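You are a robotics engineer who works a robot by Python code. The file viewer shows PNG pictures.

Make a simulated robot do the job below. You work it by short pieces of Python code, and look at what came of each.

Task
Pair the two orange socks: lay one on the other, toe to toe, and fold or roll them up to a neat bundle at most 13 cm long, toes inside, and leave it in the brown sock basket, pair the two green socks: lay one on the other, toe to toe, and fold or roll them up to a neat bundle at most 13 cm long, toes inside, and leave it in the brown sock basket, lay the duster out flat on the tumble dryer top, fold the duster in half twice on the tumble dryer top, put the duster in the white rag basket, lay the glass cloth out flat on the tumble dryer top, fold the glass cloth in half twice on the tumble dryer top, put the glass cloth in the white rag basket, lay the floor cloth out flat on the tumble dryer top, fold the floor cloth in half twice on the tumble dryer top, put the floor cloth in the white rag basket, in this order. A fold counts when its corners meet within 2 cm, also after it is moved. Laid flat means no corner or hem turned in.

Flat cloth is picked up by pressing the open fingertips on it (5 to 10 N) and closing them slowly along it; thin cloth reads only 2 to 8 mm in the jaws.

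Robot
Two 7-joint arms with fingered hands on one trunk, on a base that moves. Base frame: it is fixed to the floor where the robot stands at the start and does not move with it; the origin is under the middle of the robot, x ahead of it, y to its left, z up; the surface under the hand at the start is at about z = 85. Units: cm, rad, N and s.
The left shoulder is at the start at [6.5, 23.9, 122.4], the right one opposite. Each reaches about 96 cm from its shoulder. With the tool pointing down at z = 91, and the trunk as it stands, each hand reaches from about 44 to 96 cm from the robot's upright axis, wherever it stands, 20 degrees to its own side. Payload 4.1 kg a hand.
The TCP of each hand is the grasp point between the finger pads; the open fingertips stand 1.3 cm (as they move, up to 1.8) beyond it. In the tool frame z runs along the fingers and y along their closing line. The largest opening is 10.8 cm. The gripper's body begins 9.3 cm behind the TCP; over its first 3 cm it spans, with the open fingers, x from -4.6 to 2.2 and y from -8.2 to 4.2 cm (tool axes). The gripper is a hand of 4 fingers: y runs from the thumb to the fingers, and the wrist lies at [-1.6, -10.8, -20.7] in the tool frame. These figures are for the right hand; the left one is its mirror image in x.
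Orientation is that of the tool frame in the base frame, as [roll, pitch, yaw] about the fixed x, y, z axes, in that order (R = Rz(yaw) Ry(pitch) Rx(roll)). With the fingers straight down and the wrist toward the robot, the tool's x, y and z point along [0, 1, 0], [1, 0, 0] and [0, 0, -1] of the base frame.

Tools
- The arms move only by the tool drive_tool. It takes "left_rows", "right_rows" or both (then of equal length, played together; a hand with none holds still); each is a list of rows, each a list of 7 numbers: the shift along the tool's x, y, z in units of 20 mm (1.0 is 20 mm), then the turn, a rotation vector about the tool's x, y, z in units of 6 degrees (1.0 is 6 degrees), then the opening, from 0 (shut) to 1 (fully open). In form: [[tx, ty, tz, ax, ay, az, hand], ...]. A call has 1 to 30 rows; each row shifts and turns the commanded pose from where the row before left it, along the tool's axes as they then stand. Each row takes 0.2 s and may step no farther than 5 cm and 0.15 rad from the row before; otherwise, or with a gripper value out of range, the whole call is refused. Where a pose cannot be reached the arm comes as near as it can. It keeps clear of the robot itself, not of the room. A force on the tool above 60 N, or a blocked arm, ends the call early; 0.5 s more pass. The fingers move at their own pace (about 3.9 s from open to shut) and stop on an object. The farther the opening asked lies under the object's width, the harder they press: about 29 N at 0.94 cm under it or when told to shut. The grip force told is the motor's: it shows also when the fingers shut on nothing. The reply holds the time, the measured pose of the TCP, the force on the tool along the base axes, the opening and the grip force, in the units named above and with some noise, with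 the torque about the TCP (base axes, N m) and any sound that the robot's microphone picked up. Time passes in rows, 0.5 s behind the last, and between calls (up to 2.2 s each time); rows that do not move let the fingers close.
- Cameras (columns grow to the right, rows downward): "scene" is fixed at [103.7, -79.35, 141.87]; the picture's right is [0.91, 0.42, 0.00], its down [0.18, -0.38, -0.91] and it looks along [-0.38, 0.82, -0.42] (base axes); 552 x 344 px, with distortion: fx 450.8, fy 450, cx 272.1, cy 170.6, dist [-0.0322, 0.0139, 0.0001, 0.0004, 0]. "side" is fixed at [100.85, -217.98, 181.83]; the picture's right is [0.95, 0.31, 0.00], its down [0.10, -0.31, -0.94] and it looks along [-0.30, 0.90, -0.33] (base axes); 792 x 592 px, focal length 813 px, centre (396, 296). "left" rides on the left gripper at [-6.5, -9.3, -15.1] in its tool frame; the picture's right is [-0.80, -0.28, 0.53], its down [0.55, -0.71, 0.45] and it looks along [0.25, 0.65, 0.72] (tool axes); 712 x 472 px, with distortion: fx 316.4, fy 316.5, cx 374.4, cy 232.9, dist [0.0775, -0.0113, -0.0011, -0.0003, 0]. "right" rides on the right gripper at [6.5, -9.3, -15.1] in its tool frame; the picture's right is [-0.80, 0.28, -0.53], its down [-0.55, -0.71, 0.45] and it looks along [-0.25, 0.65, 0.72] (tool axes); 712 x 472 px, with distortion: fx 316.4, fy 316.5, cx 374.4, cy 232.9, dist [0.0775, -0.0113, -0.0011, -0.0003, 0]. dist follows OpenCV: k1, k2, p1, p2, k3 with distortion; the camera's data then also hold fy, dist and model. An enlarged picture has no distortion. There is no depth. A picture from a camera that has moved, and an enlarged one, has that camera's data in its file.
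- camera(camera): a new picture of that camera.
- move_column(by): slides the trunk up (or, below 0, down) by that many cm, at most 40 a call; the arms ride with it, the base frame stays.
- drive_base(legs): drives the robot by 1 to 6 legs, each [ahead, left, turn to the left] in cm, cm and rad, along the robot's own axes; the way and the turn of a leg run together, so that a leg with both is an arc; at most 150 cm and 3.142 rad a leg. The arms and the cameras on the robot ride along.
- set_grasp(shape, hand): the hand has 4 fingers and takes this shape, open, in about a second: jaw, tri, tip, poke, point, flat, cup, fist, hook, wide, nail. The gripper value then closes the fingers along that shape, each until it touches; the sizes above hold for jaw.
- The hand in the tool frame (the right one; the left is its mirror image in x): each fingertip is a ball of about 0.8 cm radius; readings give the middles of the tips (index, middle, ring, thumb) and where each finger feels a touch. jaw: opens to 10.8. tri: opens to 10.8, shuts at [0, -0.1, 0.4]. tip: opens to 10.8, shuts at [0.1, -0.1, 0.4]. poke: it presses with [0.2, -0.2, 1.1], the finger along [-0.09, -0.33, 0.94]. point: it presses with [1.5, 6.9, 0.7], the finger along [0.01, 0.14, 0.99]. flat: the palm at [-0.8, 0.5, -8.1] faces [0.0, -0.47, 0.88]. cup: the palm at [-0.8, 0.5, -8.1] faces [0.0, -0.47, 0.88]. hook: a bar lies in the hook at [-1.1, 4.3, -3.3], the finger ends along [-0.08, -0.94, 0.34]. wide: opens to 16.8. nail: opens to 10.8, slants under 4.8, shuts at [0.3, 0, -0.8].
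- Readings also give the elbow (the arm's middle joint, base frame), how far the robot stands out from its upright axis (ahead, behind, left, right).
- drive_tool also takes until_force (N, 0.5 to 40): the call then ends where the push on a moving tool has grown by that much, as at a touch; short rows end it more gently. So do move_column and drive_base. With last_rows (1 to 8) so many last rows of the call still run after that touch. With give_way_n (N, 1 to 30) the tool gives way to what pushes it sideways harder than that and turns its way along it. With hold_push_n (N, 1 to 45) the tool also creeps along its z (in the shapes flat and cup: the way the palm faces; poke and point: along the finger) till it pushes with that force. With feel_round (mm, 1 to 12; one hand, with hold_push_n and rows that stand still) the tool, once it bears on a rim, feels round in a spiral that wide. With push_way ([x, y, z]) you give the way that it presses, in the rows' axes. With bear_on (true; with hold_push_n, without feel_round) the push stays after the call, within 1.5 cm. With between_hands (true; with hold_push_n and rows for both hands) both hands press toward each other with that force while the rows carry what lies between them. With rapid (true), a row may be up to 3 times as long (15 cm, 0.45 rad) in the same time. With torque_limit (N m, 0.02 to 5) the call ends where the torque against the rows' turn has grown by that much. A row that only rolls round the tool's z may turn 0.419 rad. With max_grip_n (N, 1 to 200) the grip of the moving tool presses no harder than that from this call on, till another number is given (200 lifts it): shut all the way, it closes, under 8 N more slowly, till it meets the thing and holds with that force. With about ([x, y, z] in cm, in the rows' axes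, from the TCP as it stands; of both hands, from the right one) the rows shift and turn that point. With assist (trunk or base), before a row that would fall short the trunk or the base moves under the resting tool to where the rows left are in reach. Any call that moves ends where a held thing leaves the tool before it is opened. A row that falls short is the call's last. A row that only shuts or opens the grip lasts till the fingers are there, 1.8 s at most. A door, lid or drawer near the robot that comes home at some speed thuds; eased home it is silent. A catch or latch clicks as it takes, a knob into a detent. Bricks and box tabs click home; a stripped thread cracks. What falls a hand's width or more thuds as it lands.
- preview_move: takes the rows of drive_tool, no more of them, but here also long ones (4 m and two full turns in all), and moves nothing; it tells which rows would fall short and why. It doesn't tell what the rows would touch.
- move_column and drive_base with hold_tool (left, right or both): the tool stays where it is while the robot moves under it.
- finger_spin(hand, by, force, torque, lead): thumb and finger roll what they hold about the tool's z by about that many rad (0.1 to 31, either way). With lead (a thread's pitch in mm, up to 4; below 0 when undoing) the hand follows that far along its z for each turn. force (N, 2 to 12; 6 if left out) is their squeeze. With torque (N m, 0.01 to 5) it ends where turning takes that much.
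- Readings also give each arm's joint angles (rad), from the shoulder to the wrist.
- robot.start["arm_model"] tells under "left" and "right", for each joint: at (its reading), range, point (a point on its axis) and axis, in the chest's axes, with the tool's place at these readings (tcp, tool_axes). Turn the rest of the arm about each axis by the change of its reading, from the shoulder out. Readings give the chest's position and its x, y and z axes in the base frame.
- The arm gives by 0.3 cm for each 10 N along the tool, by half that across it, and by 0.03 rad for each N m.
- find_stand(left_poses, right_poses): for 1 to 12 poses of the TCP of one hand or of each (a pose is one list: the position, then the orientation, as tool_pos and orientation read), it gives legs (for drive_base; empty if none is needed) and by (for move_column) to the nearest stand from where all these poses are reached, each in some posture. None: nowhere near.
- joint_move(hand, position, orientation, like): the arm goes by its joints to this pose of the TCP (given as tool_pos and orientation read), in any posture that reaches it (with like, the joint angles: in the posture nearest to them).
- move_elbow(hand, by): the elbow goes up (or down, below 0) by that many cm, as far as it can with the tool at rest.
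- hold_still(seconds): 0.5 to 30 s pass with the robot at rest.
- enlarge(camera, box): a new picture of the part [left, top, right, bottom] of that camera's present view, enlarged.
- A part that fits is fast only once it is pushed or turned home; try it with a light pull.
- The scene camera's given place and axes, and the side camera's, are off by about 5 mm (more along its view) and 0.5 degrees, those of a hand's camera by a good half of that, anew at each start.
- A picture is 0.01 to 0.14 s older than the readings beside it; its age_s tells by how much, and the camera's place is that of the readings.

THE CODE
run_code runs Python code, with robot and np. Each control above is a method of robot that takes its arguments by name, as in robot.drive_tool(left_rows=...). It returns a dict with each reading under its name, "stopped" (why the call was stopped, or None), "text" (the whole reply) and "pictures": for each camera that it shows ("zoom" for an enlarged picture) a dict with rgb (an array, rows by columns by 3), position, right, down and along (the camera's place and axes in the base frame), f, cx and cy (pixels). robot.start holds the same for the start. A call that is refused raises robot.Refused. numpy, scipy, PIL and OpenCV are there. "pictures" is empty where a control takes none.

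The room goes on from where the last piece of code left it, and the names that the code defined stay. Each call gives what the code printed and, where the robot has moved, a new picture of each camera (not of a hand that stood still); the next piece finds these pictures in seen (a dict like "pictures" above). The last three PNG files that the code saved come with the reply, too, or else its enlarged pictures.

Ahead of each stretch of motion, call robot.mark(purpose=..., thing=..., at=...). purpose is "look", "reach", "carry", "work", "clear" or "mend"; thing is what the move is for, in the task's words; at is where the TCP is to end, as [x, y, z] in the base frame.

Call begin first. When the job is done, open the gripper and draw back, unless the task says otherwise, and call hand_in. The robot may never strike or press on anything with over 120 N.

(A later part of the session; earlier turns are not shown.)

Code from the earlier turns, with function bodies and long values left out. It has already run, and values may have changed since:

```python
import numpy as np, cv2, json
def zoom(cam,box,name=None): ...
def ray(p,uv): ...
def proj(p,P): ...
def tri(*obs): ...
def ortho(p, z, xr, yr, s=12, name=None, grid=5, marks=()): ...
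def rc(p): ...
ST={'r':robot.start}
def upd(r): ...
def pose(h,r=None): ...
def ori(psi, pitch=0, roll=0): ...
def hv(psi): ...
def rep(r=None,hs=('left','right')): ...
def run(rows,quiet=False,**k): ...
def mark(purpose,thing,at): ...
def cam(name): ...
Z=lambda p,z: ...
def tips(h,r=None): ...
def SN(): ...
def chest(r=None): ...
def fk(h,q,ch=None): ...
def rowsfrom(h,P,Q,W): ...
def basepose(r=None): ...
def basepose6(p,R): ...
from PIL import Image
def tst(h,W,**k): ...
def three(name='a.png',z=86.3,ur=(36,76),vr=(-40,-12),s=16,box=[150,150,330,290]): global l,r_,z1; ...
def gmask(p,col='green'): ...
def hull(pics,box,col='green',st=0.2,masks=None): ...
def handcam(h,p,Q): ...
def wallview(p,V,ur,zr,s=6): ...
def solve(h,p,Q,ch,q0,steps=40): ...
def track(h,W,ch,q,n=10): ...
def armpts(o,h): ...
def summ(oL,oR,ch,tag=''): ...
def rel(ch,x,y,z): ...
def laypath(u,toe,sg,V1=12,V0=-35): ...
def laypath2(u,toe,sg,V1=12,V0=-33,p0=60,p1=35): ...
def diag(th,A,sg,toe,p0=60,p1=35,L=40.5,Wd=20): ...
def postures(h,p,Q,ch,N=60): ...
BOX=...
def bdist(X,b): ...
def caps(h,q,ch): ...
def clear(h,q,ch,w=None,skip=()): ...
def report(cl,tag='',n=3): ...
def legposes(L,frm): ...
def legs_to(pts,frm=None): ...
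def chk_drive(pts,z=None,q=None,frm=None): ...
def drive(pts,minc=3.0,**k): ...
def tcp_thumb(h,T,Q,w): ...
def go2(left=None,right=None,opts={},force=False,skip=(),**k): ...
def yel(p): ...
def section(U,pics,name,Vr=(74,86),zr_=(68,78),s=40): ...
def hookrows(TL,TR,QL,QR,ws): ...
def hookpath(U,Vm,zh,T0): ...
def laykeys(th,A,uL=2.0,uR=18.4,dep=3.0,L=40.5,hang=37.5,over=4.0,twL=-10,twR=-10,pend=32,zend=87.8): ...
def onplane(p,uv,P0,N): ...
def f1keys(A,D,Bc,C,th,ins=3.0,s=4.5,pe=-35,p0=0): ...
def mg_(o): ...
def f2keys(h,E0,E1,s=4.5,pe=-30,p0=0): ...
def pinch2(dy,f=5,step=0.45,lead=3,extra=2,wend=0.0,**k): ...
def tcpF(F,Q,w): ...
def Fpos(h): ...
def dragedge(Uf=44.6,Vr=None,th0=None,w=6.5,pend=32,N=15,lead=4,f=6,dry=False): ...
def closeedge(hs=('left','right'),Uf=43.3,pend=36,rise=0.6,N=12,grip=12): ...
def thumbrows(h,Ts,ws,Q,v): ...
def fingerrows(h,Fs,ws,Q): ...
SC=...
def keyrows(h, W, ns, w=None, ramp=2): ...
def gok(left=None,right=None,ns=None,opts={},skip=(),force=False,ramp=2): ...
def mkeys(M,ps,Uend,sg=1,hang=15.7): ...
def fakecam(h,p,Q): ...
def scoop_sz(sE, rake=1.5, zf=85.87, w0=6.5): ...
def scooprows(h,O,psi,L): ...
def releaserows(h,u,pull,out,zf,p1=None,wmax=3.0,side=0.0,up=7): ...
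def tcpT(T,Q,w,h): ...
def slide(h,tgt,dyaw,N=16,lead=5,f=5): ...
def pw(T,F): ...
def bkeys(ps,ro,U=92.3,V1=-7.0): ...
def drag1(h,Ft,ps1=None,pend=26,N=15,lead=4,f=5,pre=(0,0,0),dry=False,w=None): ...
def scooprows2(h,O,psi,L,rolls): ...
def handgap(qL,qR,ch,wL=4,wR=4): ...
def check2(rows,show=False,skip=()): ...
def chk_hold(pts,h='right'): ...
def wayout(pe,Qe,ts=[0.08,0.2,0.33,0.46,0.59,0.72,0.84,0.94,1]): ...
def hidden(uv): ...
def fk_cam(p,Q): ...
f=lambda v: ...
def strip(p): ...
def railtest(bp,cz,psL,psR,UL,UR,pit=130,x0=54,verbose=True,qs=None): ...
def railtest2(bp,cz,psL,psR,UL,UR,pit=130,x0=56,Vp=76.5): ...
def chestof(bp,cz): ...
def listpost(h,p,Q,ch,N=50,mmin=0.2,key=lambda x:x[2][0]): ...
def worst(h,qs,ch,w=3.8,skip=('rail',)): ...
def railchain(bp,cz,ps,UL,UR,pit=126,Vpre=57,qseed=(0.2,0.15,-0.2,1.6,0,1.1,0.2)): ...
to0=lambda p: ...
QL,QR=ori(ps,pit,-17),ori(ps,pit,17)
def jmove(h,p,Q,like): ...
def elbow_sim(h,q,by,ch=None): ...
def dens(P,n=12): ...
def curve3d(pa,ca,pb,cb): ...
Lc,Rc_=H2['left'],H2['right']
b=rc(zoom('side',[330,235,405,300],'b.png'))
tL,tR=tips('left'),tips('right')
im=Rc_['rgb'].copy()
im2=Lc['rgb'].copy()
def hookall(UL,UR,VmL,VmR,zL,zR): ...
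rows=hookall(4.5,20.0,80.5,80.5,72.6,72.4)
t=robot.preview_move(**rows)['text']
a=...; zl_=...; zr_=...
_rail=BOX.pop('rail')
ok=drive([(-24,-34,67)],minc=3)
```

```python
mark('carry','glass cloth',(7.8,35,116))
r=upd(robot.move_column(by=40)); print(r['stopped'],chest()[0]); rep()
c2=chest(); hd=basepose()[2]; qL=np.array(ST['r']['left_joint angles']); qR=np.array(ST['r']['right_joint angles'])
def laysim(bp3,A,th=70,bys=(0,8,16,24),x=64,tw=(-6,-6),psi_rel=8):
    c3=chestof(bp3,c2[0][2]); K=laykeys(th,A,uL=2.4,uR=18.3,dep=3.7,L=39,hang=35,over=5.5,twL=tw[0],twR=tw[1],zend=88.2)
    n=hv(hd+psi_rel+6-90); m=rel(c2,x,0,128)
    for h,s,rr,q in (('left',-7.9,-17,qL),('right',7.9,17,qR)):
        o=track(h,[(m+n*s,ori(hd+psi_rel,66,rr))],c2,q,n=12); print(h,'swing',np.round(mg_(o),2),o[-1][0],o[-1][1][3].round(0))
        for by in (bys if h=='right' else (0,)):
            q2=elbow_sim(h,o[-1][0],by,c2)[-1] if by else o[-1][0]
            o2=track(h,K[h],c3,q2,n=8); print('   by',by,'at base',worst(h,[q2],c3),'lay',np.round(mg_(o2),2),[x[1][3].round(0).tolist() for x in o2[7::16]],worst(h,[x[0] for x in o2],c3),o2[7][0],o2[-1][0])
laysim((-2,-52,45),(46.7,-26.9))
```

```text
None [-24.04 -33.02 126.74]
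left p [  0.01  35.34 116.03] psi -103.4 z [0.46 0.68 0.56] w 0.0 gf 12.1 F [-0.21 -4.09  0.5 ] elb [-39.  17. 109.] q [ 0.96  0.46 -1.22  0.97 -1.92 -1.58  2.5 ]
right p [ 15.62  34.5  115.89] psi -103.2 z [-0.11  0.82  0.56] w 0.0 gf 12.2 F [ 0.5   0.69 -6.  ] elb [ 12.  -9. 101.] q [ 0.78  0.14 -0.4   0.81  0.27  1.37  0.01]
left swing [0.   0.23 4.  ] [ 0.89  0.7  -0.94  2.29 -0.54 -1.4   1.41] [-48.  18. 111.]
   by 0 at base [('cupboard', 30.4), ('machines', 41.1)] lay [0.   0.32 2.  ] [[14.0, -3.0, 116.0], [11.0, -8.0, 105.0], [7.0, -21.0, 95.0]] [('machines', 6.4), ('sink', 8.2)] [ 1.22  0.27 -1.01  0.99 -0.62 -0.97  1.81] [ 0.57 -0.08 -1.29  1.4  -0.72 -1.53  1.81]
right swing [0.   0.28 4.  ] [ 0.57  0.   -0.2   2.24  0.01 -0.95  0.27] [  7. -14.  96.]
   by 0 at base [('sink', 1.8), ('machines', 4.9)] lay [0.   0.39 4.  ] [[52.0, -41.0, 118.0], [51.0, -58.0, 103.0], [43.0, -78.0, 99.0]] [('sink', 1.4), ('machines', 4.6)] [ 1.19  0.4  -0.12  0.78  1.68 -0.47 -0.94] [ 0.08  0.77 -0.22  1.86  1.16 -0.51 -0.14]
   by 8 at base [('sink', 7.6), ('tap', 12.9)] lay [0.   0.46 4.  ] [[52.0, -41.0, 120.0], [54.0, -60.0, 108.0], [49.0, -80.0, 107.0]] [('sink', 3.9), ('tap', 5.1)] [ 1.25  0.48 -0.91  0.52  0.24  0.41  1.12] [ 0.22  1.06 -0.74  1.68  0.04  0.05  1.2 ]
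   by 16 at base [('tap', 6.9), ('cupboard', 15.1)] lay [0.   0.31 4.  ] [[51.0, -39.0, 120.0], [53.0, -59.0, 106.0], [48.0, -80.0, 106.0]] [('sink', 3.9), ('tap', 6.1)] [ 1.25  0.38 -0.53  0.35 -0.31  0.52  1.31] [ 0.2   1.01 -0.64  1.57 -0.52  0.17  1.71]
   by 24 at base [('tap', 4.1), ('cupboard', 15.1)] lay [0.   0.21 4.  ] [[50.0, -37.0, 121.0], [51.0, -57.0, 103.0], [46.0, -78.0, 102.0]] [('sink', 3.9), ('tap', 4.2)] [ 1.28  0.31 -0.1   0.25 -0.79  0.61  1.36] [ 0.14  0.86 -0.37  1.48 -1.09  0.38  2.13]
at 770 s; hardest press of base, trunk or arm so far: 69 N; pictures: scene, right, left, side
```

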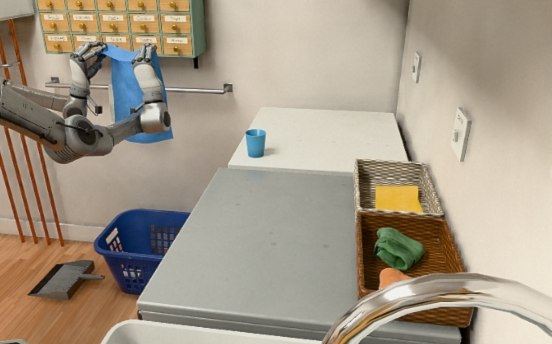

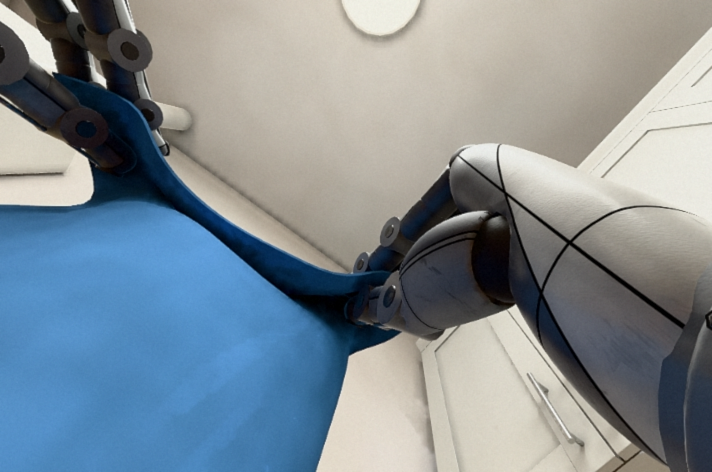

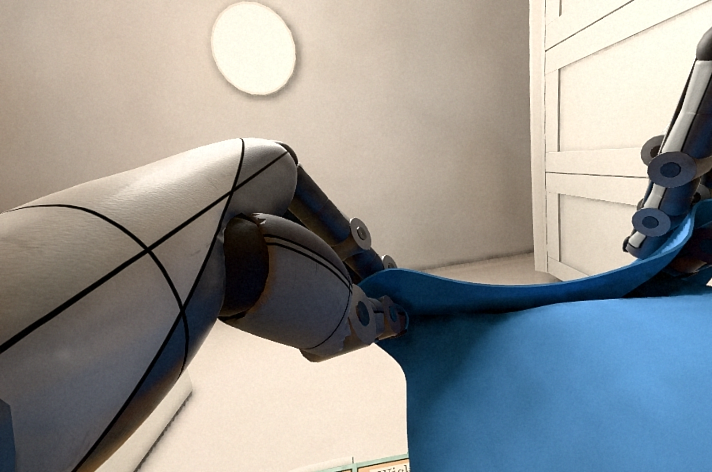

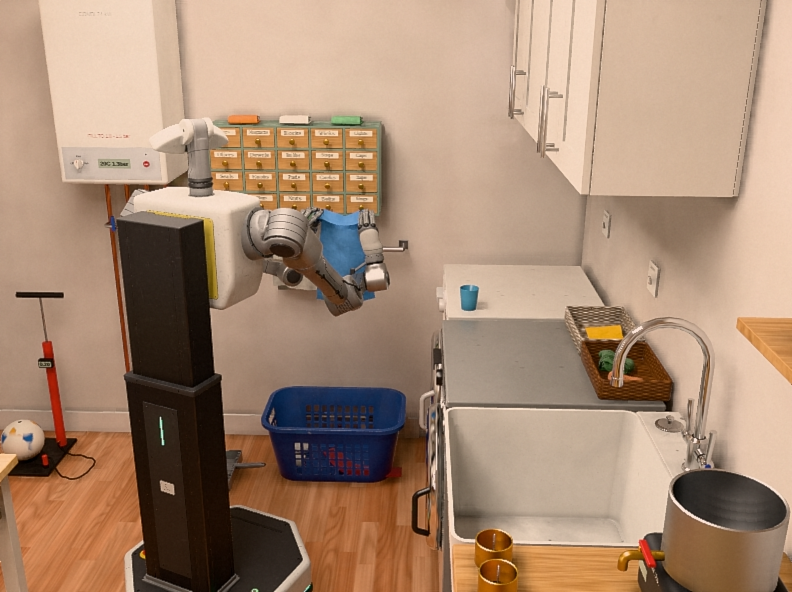

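```python
def laysim(bp3,A,th=70,bys=(0,8,16),x=64,y=0,tw=(-6,-6),psi_rel=8,z=128):
    c3=chestof(bp3,c2[0][2]); K=laykeys(th,A,uL=2.4,uR=18.3,dep=3.7,L=39,hang=35,over=5.5,twL=tw[0],twR=tw[1],zend=88.2)
    n=hv(hd+psi_rel+6-90); m=rel(c2,x,y,z); W={}
    for h,s,rr,q in (('left',-7.9,-17,qL),('right',7.9,17,qR)):
        W[h]=(m+n*s,ori(hd+psi_rel,66,rr),0)
        o=track(h,[W[h][:2]],c2,q,n=12); print(h,'swing',np.round(mg_(o),2),o[-1][0],o[-1][1][3].round(0))
        for by in (bys if h=='right' else (0,)):
            q2=elbow_sim(h,o[-1][0],by,c2)[-1] if by else o[-1][0]
            o2=track(h,K[h],c3,q2,n=8); print('   by',by,'at base',worst(h,[q2],c3),'lay',np.round(mg_(o2),2),[x[1][3].round(0).tolist() for x in o2[7::16]],worst(h,[x[0] for x in o2],c3),o2[-1][0])
    return W
W=laysim((-2,-52,45),(46.7,-26.9),x=74,y=-6,psi_rel=16,z=127,bys=(0,5,10))
W=laysim((-4,-50,48),(46.7,-26.9),x=74,y=-8,psi_rel=14,z=127,bys=(0,5,10))
```

```text
left swing [0.   0.52 6.  ] [ 0.95  0.39 -0.88  1.87 -0.67 -1.34  1.35] [-36.  16. 108.]
   by 0 at base [('cupboard', 21.2), ('panel', 33.7)] lay [0.   0.28 2.  ] [[14.0, -4.0, 115.0], [10.0, -10.0, 103.0], [5.0, -24.0, 94.0]] [('machines', 6.4), ('sink', 8.2)] [ 0.49 -0.12 -1.2   1.38 -0.82 -1.46  1.74]
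right swing [0.   0.57 2.  ] [ 0.69  0.48 -0.28  1.87  0.36 -0.51  0.5 ] [ 24. -16. 103.]
   by 0 at base [('sink', 6.6), ('cupboard', 8.8)] lay [0.   0.67 4.  ] [[55.0, -44.0, 124.0], [54.0, -61.0, 108.0], [48.0, -80.0, 106.0]] [('sink', 3.9), ('tap', 6.1)] [ 0.17  1.   -0.55  1.84  0.96 -0.19  0.24]
   by 5 at base [('cupboard', 8.8), ('tap', 9.6)] lay [0.  0.5 4. ] [[53.0, -41.0, 120.0], [54.0, -61.0, 108.0], [49.0, -80.0, 107.0]] [('sink', 3.9), ('tap', 5.1)] [ 0.22  1.06 -0.74  1.69  0.08  0.04  1.15]
   by 10 at base [('tap', 6.1), ('cupboard', 8.8)] lay [0.   0.29 4.  ] [[50.0, -38.0, 120.0], [53.0, -59.0, 106.0], [48.0, -79.0, 105.0]] [('sink', 3.9), ('machines', 6.4)] [ 0.19  0.99 -0.61  1.55 -0.6   0.19  1.78]
left swing [0.   0.52 6.  ] [ 0.96  0.37 -0.89  1.84 -0.66 -1.31  1.36] [-35.  16. 108.]
   by 0 at base [('cupboard', 24.0), ('machines', 35.9)] lay [0.   0.18 2.  ] [[14.0, -5.0, 116.0], [10.0, -10.0, 105.0], [5.0, -24.0, 95.0]] [('machines', 6.4), ('sink', 8.2)] [ 0.53 -0.22 -1.24  1.24 -0.8  -1.43  1.78]
right swing [0.   0.57 2.  ] [ 0.67  0.48 -0.24  1.89  0.35 -0.53  0.49] [ 24. -17. 102.]
   by 0 at base [('sink', 6.1), ('machines', 9.4)] lay [0.   0.67 4.  ] [[55.0, -44.0, 124.0], [54.0, -61.0, 110.0], [48.0, -79.0, 110.0]] [('sink', 3.9), ('machines', 6.4)] [ 0.11  1.14 -0.55  1.84  1.14 -0.08  0.15]
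   by 5 at base [('cupboard', 9.8), ('sink', 11.2)] lay [0.   0.64 4.  ] [[53.0, -42.0, 120.0], [53.0, -60.0, 109.0], [48.0, -79.0, 109.0]] [('sink', 3.9), ('machines', 6.4)] [ 0.12  1.12 -0.65  1.68  0.15  0.11  1.11]
   by 10 at base [('cupboard', 9.8), ('tap', 10.1)] lay [0.   0.45 4.  ] [[51.0, -39.0, 118.0], [52.0, -58.0, 106.0], [46.0, -78.0, 106.0]] [('sink', 3.9), ('machines', 6.4)] [ 0.08  1.03 -0.5   1.55 -0.5   0.25  1.68]
at 770 s; hardest press of base, trunk or arm so far: 69 N; pictures: none, as the robot has not moved
```

```python
mark('carry','glass cloth',(W['left'][0]+W['right'][0])/2)
r=go2(left=[W['left']],right=[W['right']],wv=6)
if r and not r['stopped']:
    mark('carry','glass cloth',(52,0,127))
    pts=[(-20,-46,63),(-4,-50,48)]
    for u,v,h_ in legposes(legs_to(pts),basepose())[::8]: c=chestof((u,v,h_),0); print(rel(c,77,-8,0).round(0),end=' ')
    ok=drive(pts,minc=3); rep()
```

```text
chk left n 13 margin 0.46(j6) err 0.00 elb [-35.  16. 108.] q [ 0.96  0.36 -0.89  1.85 -0.67 -1.32  1.35]
  clear left cabinet 32.1, boiler 34.5, panel 40.0
 chk right n 13 margin 0.55(j2) err 0.00 elb [ 24. -17. 102.] q [ 0.66  0.49 -0.23  1.91  0.35 -0.53  0.49]
  clear right panel 15.9, machines 16.6, cup 20.1
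  hands apart 7.2 (row 0)
left p [  4.49  32.24 127.12] psi 80.1 z [ 0.43  0.81 -0.39] w 0.0 gf 12.0 F [ 2.95 -1.34  0.4 ] elb [-35.  16. 109.] q [ 0.97  0.37 -0.89  1.85 -0.65 -1.33  1.36]
right p [ 20.32  31.37 127.13] psi 80.5 z [-0.14  0.91 -0.39] w 0.0 gf 12.2 F [ 1.37  0.45 -4.6 ] elb [ 24. -17. 102.] q [ 0.67  0.49 -0.24  1.9   0.34 -0.54  0.5 ]
[14. 34.  0.] [18. 28.  0.] [21. 22.  0.] [31. 16.  0.] [43.  9.  0.]   clear left cupboard 25.1, cabinet 35.2, machines 36.3
  clear right sink 6.1, machines 9.1, cupboard 11.3
  base U max -4.0 V max -34.4
base [ -3.8 -49.7  48.6] 3.1 s None
left p [ 43.92   4.16 127.16] psi 62.7 z [ 0.66  0.64 -0.39] w 0.0 gf 12.2 F [ 0.67 -1.33  2.7 ] elb [  1.   2. 108.] q [ 0.97  0.37 -0.9   1.85 -0.66 -1.33  1.36]
right p [ 58.6   -1.6  127.12] psi 62.2 z [ 0.15  0.91 -0.39] w 0.0 gf 12.3 F [ 1.48  0.11 -2.7 ] elb [ 47. -49. 102.] q [ 0.67  0.48 -0.24  1.91  0.34 -0.54  0.5 ]
at 777 s; hardest press of base, trunk or arm so far: 69 N; pictures: scene, right, left, side
```

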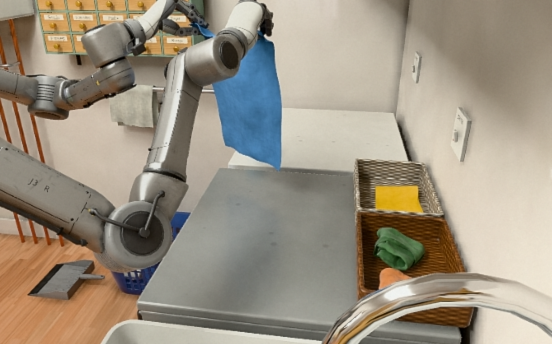

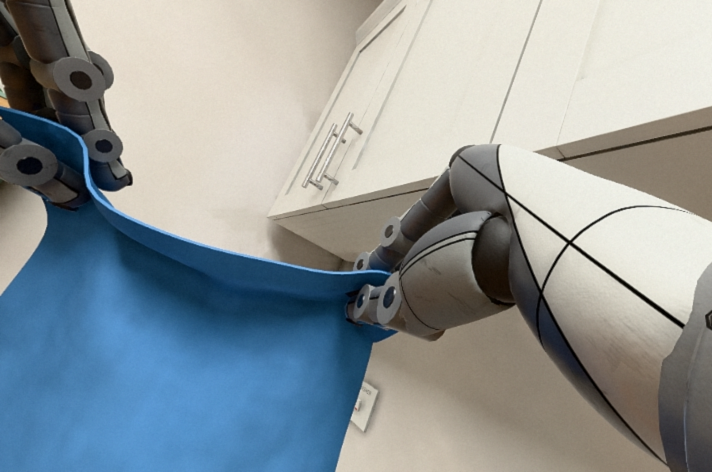

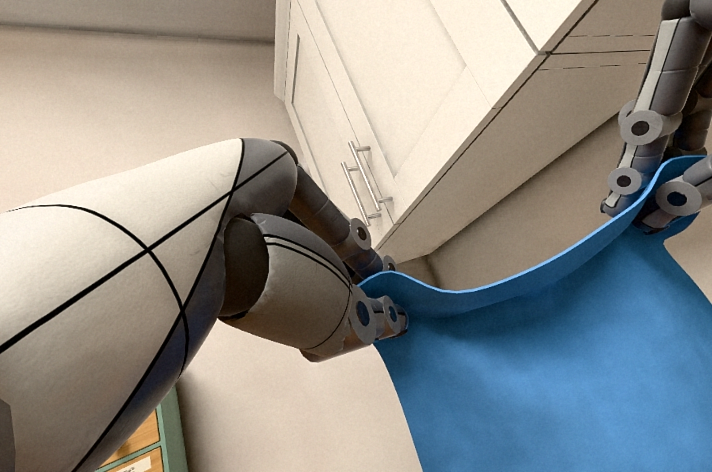

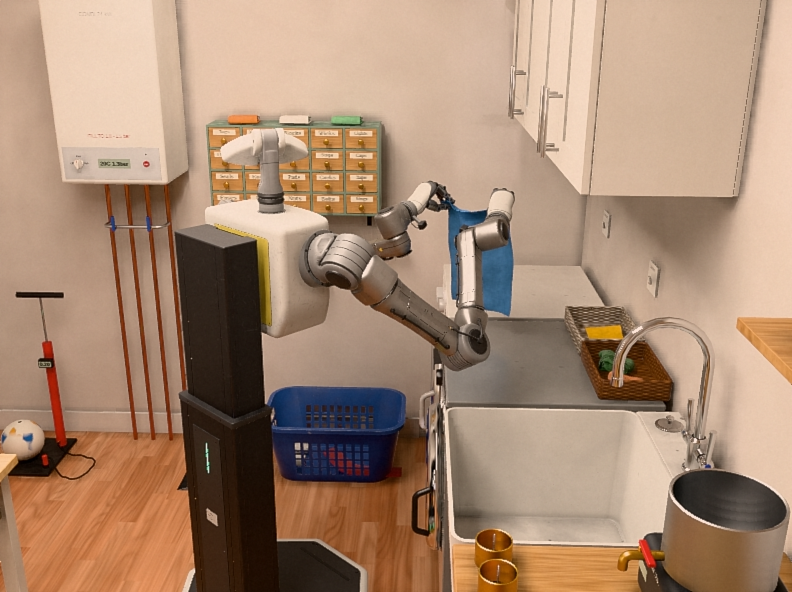

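```python
s=cam('scene'); pL,pR=pose('left')[0],pose('right')[0]; dd=hv(68.6)
for uv in ((228,143),(281,168)):
    o,v=ray(s,uv); X=o+v*((pL+2.5*dd-o)@dd)/(v@dd); print(X,pL[2]-X[2],(X-pL)@hv(68.6-90))
K=laykeys(70,(46.7,-26.9),uL=2.4,uR=18.3,dep=3.7,L=39,hang=35.2,over=5.5,twL=-6,twR=-6,zend=88.2)
for h in K: print(h,[k[0].round(1).tolist() for k in K[h]])
mark('carry','glass cloth',(K['left'][0][0]+K['right'][0][0])/2)
r=go2(left=[K['left'][0]],right=[K['right'][0]],v=2.5)
a=rc(zoom('scene',[200,80,380,230],'a.png')); b=rc(zoom('side',[450,200,610,360],'b.png'))
```

```text
[48.97  4.87 97.45] 29.70547665316701 4.442224298618954
[64.19 -1.1  93.89] 33.26521958209757 20.795323400363092
left [[63.5, 12.2, 122.7], [62.8, 10.3, 119.2], [58.2, -2.3, 108.2], [54.0, -13.9, 97.0], [50.2, -24.2, 88.2]]
right [[78.4, 6.8, 122.7], [77.7, 4.9, 119.2], [73.1, -7.8, 108.2], [68.9, -19.3, 97.0], [65.2, -29.7, 88.2]]
 chk left n 11 margin 0.49(j2) err 0.00 elb [ 14.  -5. 117.] q [ 1.28  0.09 -0.94  0.83 -0.7  -0.92  1.81]
  clear left cupboard 15.3, machines 30.5, cup 30.5
 chk right n 11 margin 0.63(j4) err 0.00 elb [ 56. -45. 124.] q [ 1.27  0.81 -1.23  0.95  1.1   0.32  0.57]
  clear right sink 6.2, machines 9.3, cupboard 11.3
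  hands apart 7.0 (row 0)
left p [ 63.49  12.27 122.69] psi 63.8 z [ 0.63  0.63 -0.45] w 0.0 gf 11.9 F [ 0.38 -3.12  1.7 ] elb [ 14.  -5. 116.] q [ 1.27  0.08 -0.92  0.84 -0.72 -0.92  1.79]
right p [ 78.39   6.77 122.67] psi 64.2 z [ 0.11  0.89 -0.45] w 0.0 gf 12.0 F [ 0.34  0.84 -3.4 ] elb [ 55. -45. 123.] q [ 1.25  0.81 -1.18  0.96  1.06  0.3   0.57]
at 784 s; hardest press of base, trunk or arm so far: 69 N; pictures: scene, right, left, side, a.png, b.png
```

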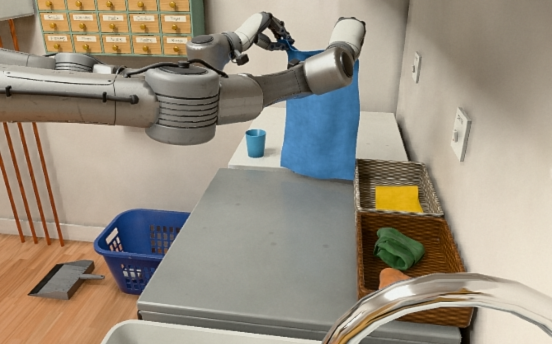

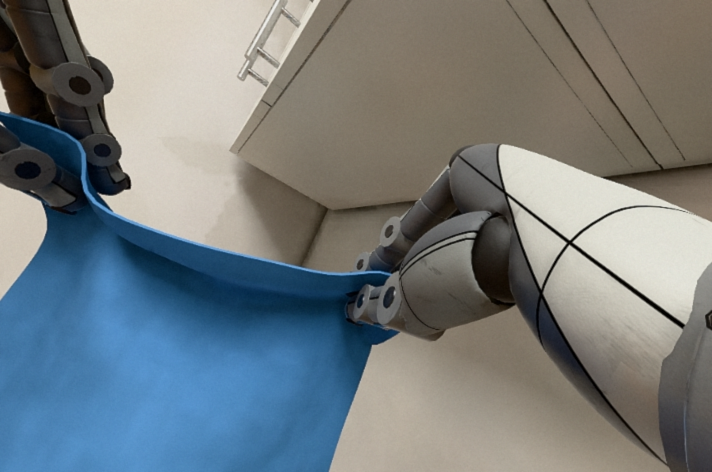

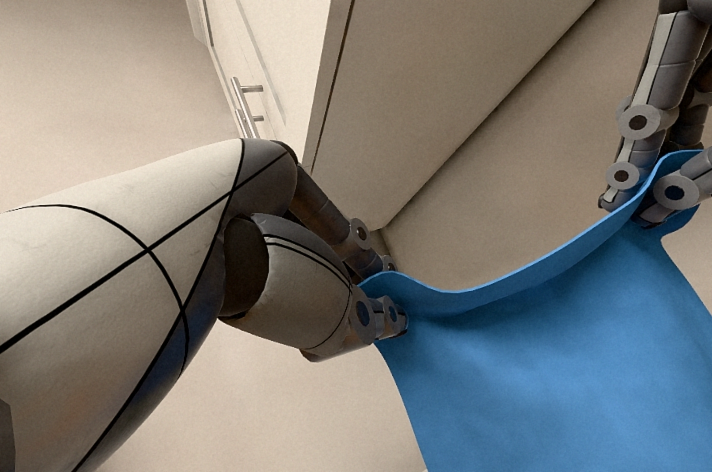

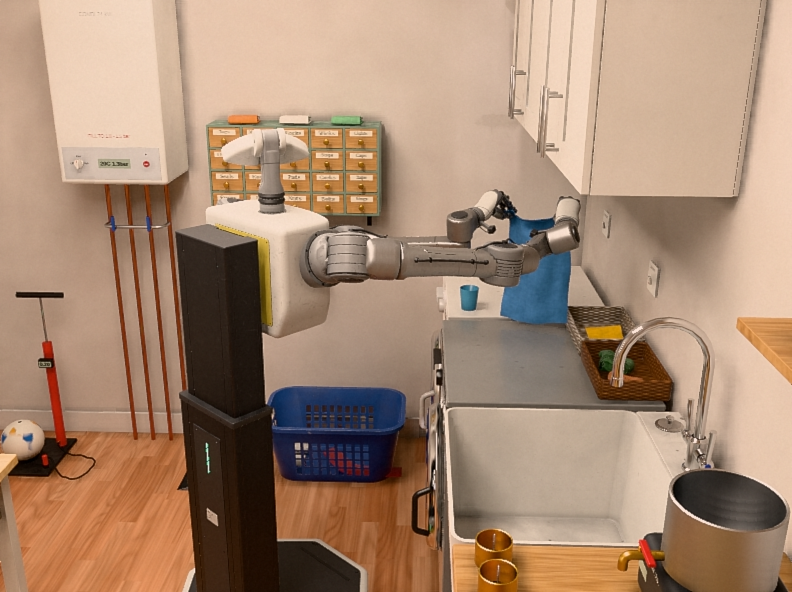

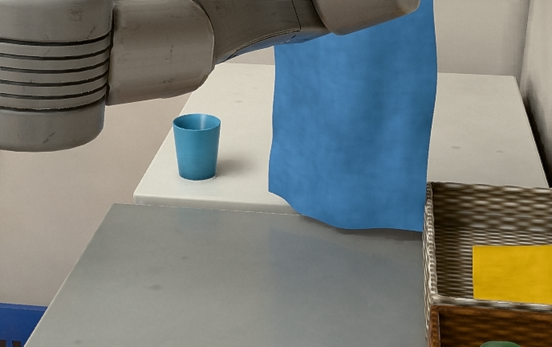

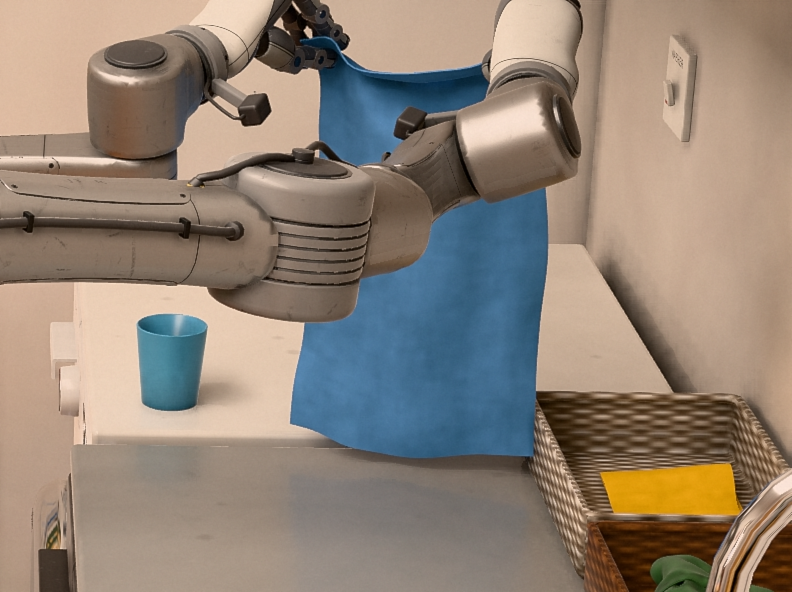

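```python
pL=pose('left')[0]; dd=hv(70)
for off in (1.0,2.5,4):
  for pic,uv in ((a,(269,191)),(a,(345,228)),(a,(423,232)),(b,(291,423)),(b,(400,457)),(b,(532,457))):
    o,v=ray(pic,uv); X=o+v*((pL+off*dd-o)@dd)/(v@dd); print(X.round(1),end=' ')
  print()
print(tri((a,(269,191)),(b,(291,423))),tri((a,(423,232)),(b,(532,457))))
```

```text
[63.9 13.2 89.1] [73.8  9.6 86.4] [83.   6.2 88.3] [61.7 14.  89. ] [71.  10.6 87.2] [81.7  6.7 88.9] 
[63.7 14.8 88.3] [73.7 11.2 85.6] [83.   7.8 87.5] [61.8 15.5 88.4] [71.2 12.1 86.7] [82.   8.2 88.4] 
[63.5 16.5 87.6] [73.6 12.8 84.9] [83.1  9.4 86.7] [62.  17.1 87.9] [71.4 13.7 86.1] [82.3  9.7 87.8] 
(array([62.64, 22.62, 85.33]), [0.48, 0.48]) (array([82.72,  9.79, 87.16]), [0.68, 0.68])
at 784 s; hardest press of base, trunk or arm so far: 69 N; pictures: none, as the robot has not moved
```

```python
K=laykeys(70,(46.7,-26.9),uL=2.4,uR=18.3,dep=3.7,L=39,hang=35.7,over=5.0,twL=-6,twR=-6,zend=88.2)
mark('work','glass cloth',(K['left'][-1][0]+K['right'][-1][0])/2)
r=go2(left=K['left'][1:],right=K['right'][1:],v=2.2)
a=rc(zoom('scene',[150,130,380,290],'a.png')); Image.fromarray(ortho(a,85.2,(38,88),(-42,20),14)).save('b.png')
```

```text
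chk left n 26 margin 0.15(j2) err 0.00 elb [  5. -24.  95.] q [ 0.53 -0.25 -1.25  1.23 -0.82 -1.44  1.77]
  clear left machines 6.5, sink 8.0, panel 9.0
 chk right n 26 margin 0.67(j4) err 0.00 elb [ 48. -79. 110.] q [ 0.08  1.18 -0.57  1.85  0.97 -0.01  0.33]
  clear right sink 3.9, tap 6.0, machines 6.5
  hands apart 7.2 (row 25)
left p [ 50.23 -24.29  88.25] psi 63.9 z [ 0.49  0.33 -0.81] w 0.0 gf 12.0 F [ 0.99 -0.9  -0.6 ] elb [ 12. -14. 104.] q [ 0.99 -0.12 -1.69  1.35 -0.22 -1.72  2.19]
right p [ 65.01 -29.73  88.19] psi 63.9 z [-0.04  0.58 -0.81] w 0.0 gf 11.8 F [ 0.51  2.56 -2.5 ] elb [ 48. -79. 111.] q [ 0.08  1.17 -0.57  1.84  0.94 -0.02  0.35]
at 790 s; hardest press of base, trunk or arm so far: 69 N; pictures: scene, right, left, side, a.png, b.png
```

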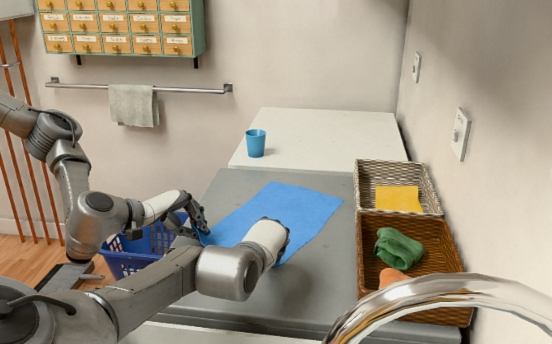

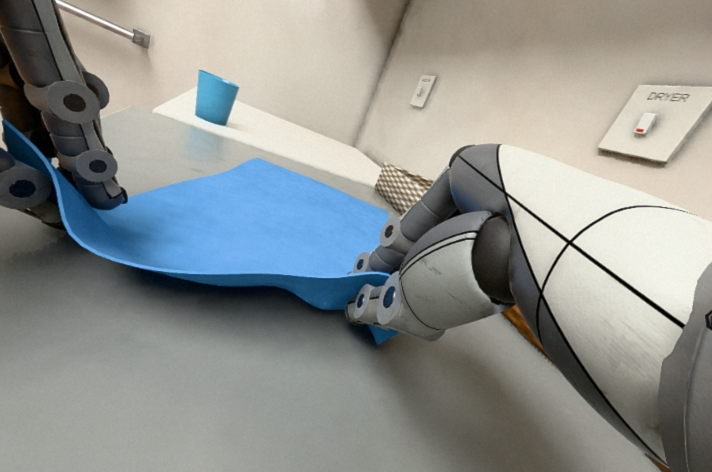

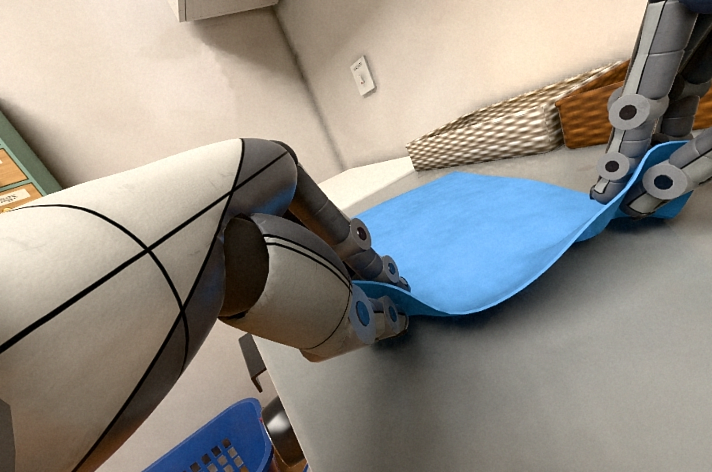

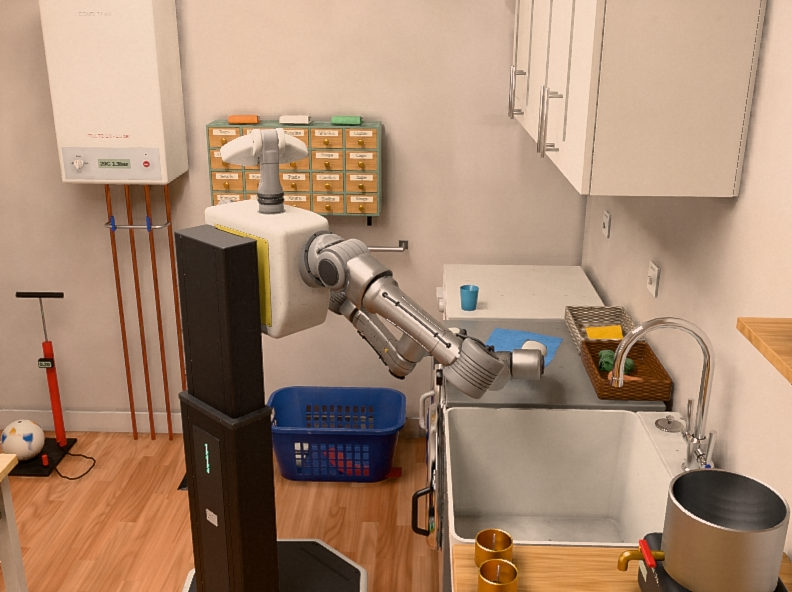

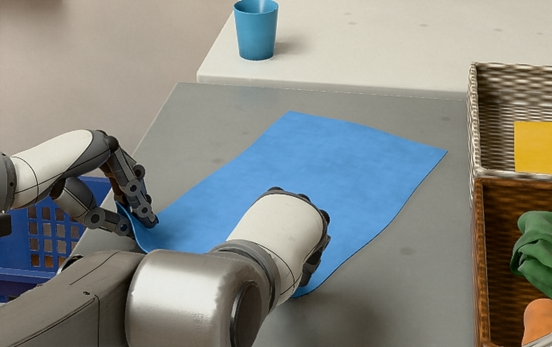

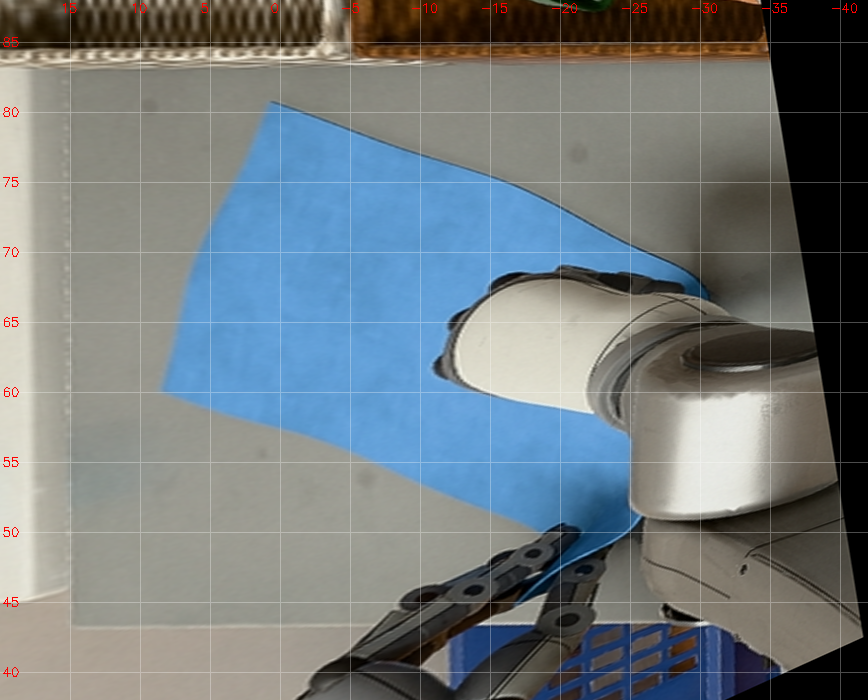

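```python
def layrelease(th=70,up=11):
    d=hv(th); rows={}
    S=[(0,0,1.3),(-0.1,0,1.8),(-0.4,-0.1,2.3),(-1.0,-0.2,2.7),(-2,-0.3,2.7),(-3.3,-0.3,2.7),(-4.7,-0.2,2.7),(-5.9,0.3,2.7),(-6.7,1.8,2.7),(-7.0,4.3,3.6),(-7.0,7.2,4.5),(-6.8,up-1.3,5.4),(-6.6,up,6.5)]
    for h in ('left','right'):
        p,Q=pose(h); T=p-0.85*Q[:,1]+0.3*Q[:,2]
        P=[T+d*s+[0,0,z]+(w/2+0.85)*Q[:,1]-0.3*Q[:,2] for s,z,w in S]; rows.update(rowsfrom(h,P,Q,[x[2] for x in S]))
    return rows
rows=layrelease(); ok=check2(rows); t=robot.preview_move(**rows)['text']; print(t[:40])
if ok and 'every row' in t:
    mark('clear','glass cloth',(56.5,-30.5,101)); r=run(rows)
    a=rc(zoom('scene',[150,130,380,290],'a.png')); Image.fromarray(ortho(a,85.2,(38,88),(-42,20),14)).save('b.png')
```

```text
chk left n 13 margin 0.05(j6) err 0.00 elb [ 15. -15. 108.] q [ 1.1  -0.16 -1.52  1.6  -0.18 -1.96  2.  ]
  clear left machines 6.9, sink 7.5, panel 9.5
 chk right n 13 margin 0.41(j4) err 0.00 elb [ 47. -85. 119.] q [-0.13  1.39 -0.25  2.1   0.99 -0.12  0.5 ]
  clear right sink 4.3, tap 5.8, machines 6.8
  hands apart 7.2 (row 12)
every row is in reach
left fingertips at
left p [ 49.28 -27.98 100.87] psi 63.9 z [ 0.48  0.33 -0.81] w 6.38 gf 0.1 F [0.35 0.52 0.4 ] elb [ 17. -13. 114.] q [ 1.29 -0.12 -1.64  1.65  0.07 -1.98  2.23]
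right p [ 64.12 -33.33 100.83] psi 63.9 z [-0.04  0.58 -0.81] w 6.55 gf 0.0 F [ 1.51  0.93 -3.4 ] elb [ 47. -84. 119.] q [-0.11  1.39 -0.27  2.09  0.98 -0.11  0.51]
at 794 s; hardest press of base, trunk or arm so far: 69 N; pictures: scene, right, left, side, a.png, b.png
```

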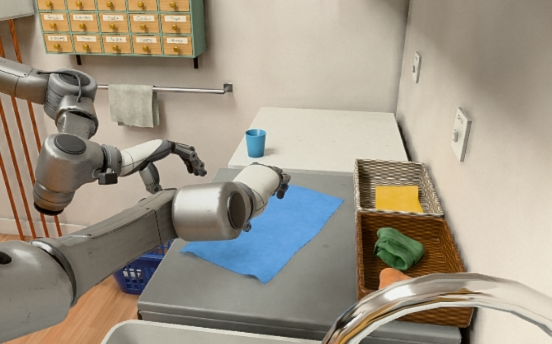

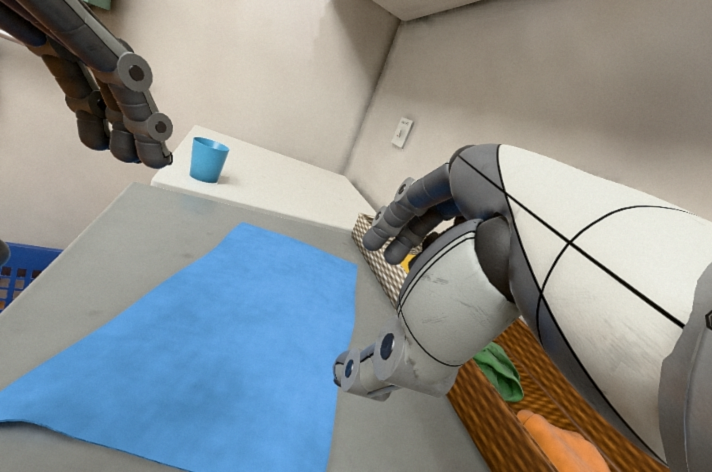

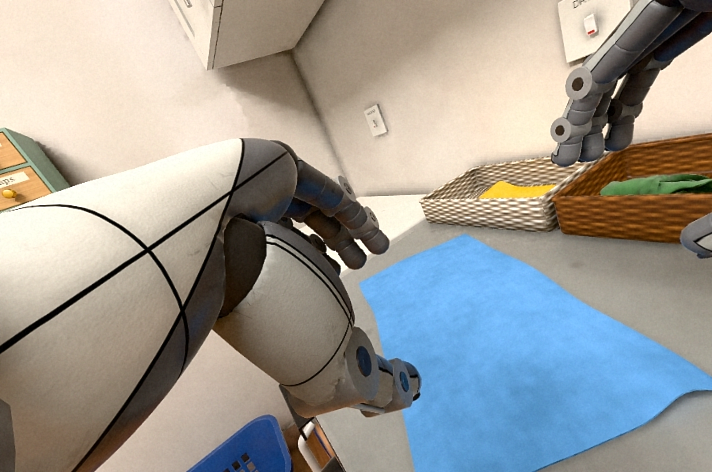

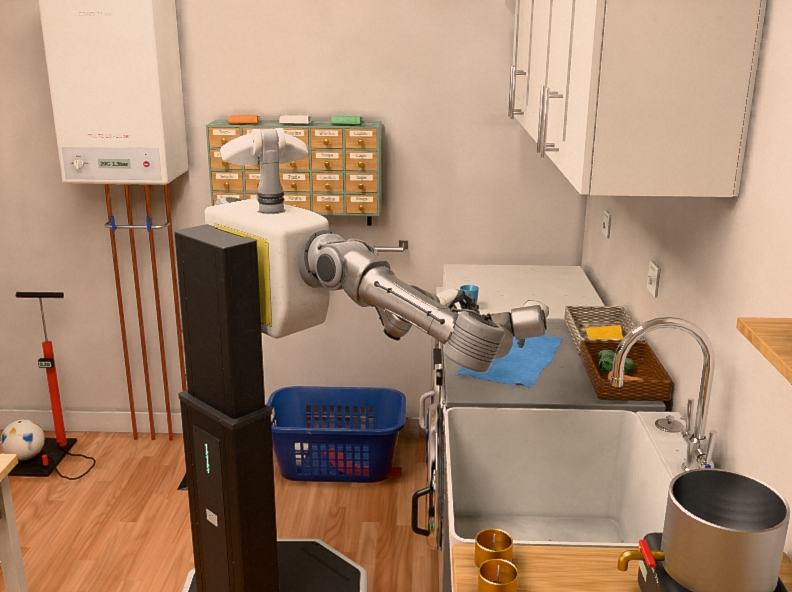

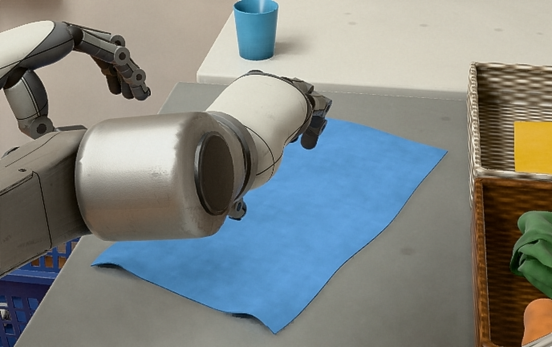

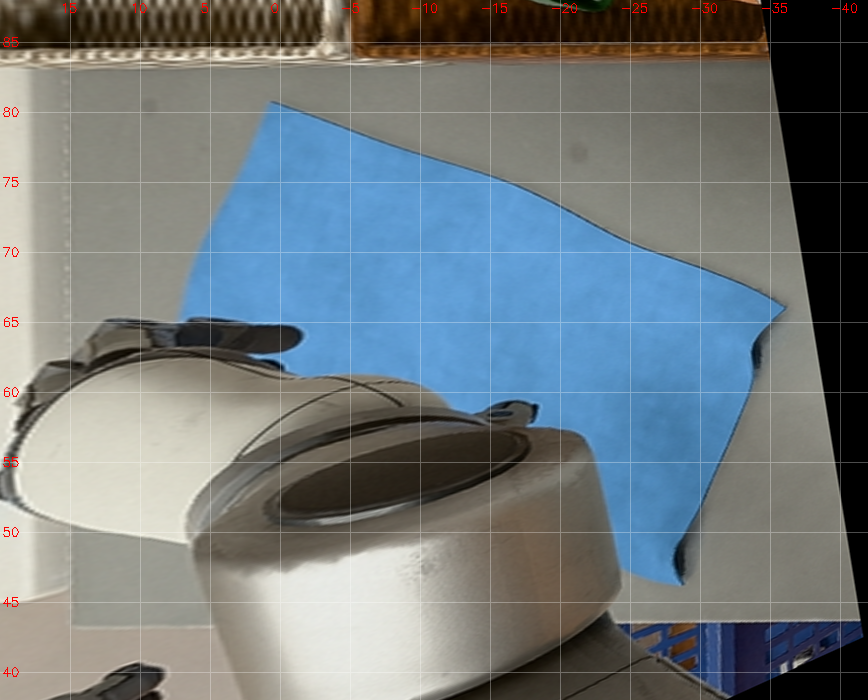

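```python
a2=rc(zoom('scene',[170,225,290,300],'a.png'))
Ac,Bc,Cc,Dc=[np.array(x) for x in ((45.7,-28.2,85.),(65.5,-35.5,85.),(80.2,1.2,85.),(59.5,9.0,85.))]
th=np.degrees(np.arctan2(*(Dc-Ac)[1::-1])); d=hv(th); n=hv(th-90); print(th)
FRt=Z(Ac+3.6*d+4.8*n,86.3); FLt=Z(Dc-3.6*d+4.8*n,86.3); print(FRt,FLt)
bp=(0.5,-12,-12); print(chk_drive([bp]), chk_drive([bp],z=133))
qL=np.array(ST['r']['left_joint angles']); qR=np.array(ST['r']['right_joint angles'])
for cz in (126.7,133):
    c3=chestof(bp,cz); res={}
    for h,Ft,q,v in (('left',FLt,qL,7.5),('right',FRt,qR,-25)):
        Q=ori(th-90,-2); p=tcpF(Ft,Q,6.5); print(h,fk(h,q,c3)[2].round(0))
        Wk=[(Z(p,97),Q),(p,Q),(tcpF((44.9,v,86),ori(0,32),6.5),ori(0,32))]+[(np.array([x[0],v,x[1]])+(x[3]/2+0.85)*ori(0,x[2])[:,1]-0.33*ori(0,x[2])[:,2],ori(0,x[2])) for x in (SC[3],SC[6],SC[-1])]+[((46,v,95),ori(0,20)),((54,v,95),ori(0,-15)),((59,v,88),ori(0,-42))]
        o=track(h,Wk,c3,q,n=8); res[h]=o
        print(cz,h,'approach',np.round(mg_(o[:16]),2),'scoop',np.round(mg_(o[16:48]),2),'fold',np.round(mg_(o[48:]),2),worst(h,[x[0] for x in o],c3),[x[1][3].round(0).tolist() for x in (o[15],o[39],o[-1])],o[39][0])
    print('gap',min(handgap(x[0],y[0],c3,6.5,6.5) for x,y in zip(res['left'],res['right'])))
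```

```text
69.64677085193117
[ 51.45 -26.49  86.3 ] [62.75  3.96 86.3 ]
  clear left sink 10.0, machines 10.9, panel 13.8
  clear right tap 6.3, sink 10.1, machines 11.1
  base U max 0.5 V max -12.0
  clear left sink 16.2, machines 17.2, panel 20.0
  clear right tap 6.3, sink 16.4, machines 17.3
  base U max 0.5 V max -12.0
6.251684002533423 6.251684002533423
left [ 45. -48. 101.]
126.7 left approach [0.   0.02 6.  ] scoop [0.   0.17 6.  ] fold [20.76  0.    1.  ] [('machines', 3.6), ('cup', 3.7)] [[39.0, 38.0, 124.0], [26.0, 37.0, 104.0], [34.0, 17.0, 96.0]] [ 0.22  0.98 -1.69  1.96 -1.35 -1.83  2.18]
right [ 48. -63. 101.]
126.7 right approach [0. 0. 6.] scoop [0.   0.05 6.  ] fold [0.  0.1 4. ] [('panel', 3.9), ('machines', 5.2)] [[33.0, -57.0, 111.0], [29.0, -54.0, 103.0], [41.0, -49.0, 122.0]] [ 0.85  0.47 -2.21  1.85 -0.98 -1.95  2.18]
gap 7.8701673242598
left [ 45. -48. 107.]
133 left approach [0.   0.03 6.  ] scoop [0.   0.16 6.  ] fold [0.   0.03 4.  ] [('panel', 3.9), ('machines', 4.8)] [[40.0, 36.0, 127.0], [26.0, 35.0, 107.0], [45.0, 31.0, 128.0]] [ 0.22  0.89 -1.73  1.74 -1.31 -1.84  2.31]
right [ 48. -63. 108.]
133 right approach [0.   0.03 6.  ] scoop [0.   0.39 6.  ] fold [0.   0.22 6.  ] [('panel', 3.9), ('machines', 5.2)] [[15.0, -46.0, 98.0], [5.0, -55.0, 99.0], [34.0, -42.0, 110.0]] [ 0.14  0.53 -1.34  1.6  -1.61 -1.17  2.1 ]
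gap 7.870167324327616
at 794 s; hardest press of base, trunk or arm so far: 69 N; pictures: a.png
```

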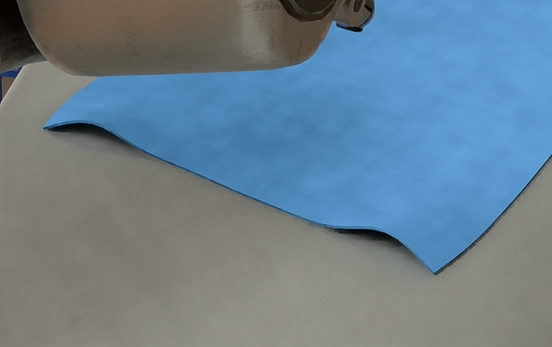

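```python
mark('reach','glass cloth',(55,-11,97))
r=upd(robot.move_column(by=6.3)); print(r['stopped'],chest()[0])
ok=(not r['stopped']) and drive([bp],minc=4)
if ok:
    rep(); QLd,QRd=ori(th-90,-2),ori(th-90+8,-2); pL_,pR_=tcpF(FLt,QLd,6.5),tcpF(FRt,QRd,6.5)
    WL=[(Z(pL_+[-2,-8,0],100),ori(th-90,0),6.5),(Z(pL_,93),QLd,6.5),(pL_+[0,0,0.3],QLd,6.5)]; WR=[(Z(pR_+[0,-8,0],100),ori(th-90+10,0),6.5),(Z(pR_,93),QRd,6.5),(pR_+[0,0,0.3],QRd,6.5)]
    r=go2(left=WL,right=WR,rad=6)
    three('a.png',z=85.2,ur=(38,86),vr=(-40,14),s=10,box=[150,130,380,300])
```

```text
None [ -3.51 -49.27 132.97]
  clear left sink 16.3, machines 17.2, panel 20.0
  clear right tap 6.2, sink 16.3, machines 17.2
  base U max 0.5 V max -12.0
base [  0.4 -11.5 -12.8] 3.3 s None
left p [ 44.77 -48.05 107.13] psi 2.6 z [ 0.52 -0.27 -0.81] w 6.38 gf 0.0 F [-0.48 -1.73  0.4 ] elb [ 43. -12. 120.] q [ 1.29 -0.12 -1.64  1.65  0.07 -1.98  2.23]
right p [ 47.24 -63.66 107.11] psi 2.6 z [ 0.49  0.32 -0.81] w 6.55 gf 0.1 F [-0.79 -0.61 -4.4 ] elb [ -6. -73. 125.] q [-0.12  1.39 -0.26  2.09  0.99 -0.11  0.5 ]
 chk left n 21 margin 0.02(j6) err 0.00 elb [ 40.  37. 127.] q [ 0.87  1.24 -1.71  2.04  0.11 -0.77  1.68]
  clear left machines 8.4, cup 11.5, sink 15.8
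 chk right n 21 margin 0.10(j4) err 0.00 elb [ 16. -50. 100.] q [ 0.39  0.37 -1.09  2.01 -0.06 -1.62  1.22]
  clear right machines 8.2, panel 11.1, sink 13.0
  hands apart 7.4 (row 0)
left p [58.99  5.56 87.14] psi -20.5 z [-0.03  0.01 -1.  ] w 6.38 gf 0.0 F [-1.28  0.25 -1.5 ] elb [ 41.  37. 128.] q [ 0.96  1.24 -1.83  2.05  0.07 -0.76  1.77]
right p [ 47.52 -25.51  87.21] psi -12.0 z [-0.03  0.01 -1.  ] w 6.57 gf 0.0 F [ 0.91 -0.46 -2.3 ] elb [ 16. -50. 100.] q [ 0.39  0.38 -1.09  2.02 -0.06 -1.61  1.22]
at 804 s; hardest press of base, trunk or arm so far: 69 N; pictures: scene, right, left, side, a.png
```

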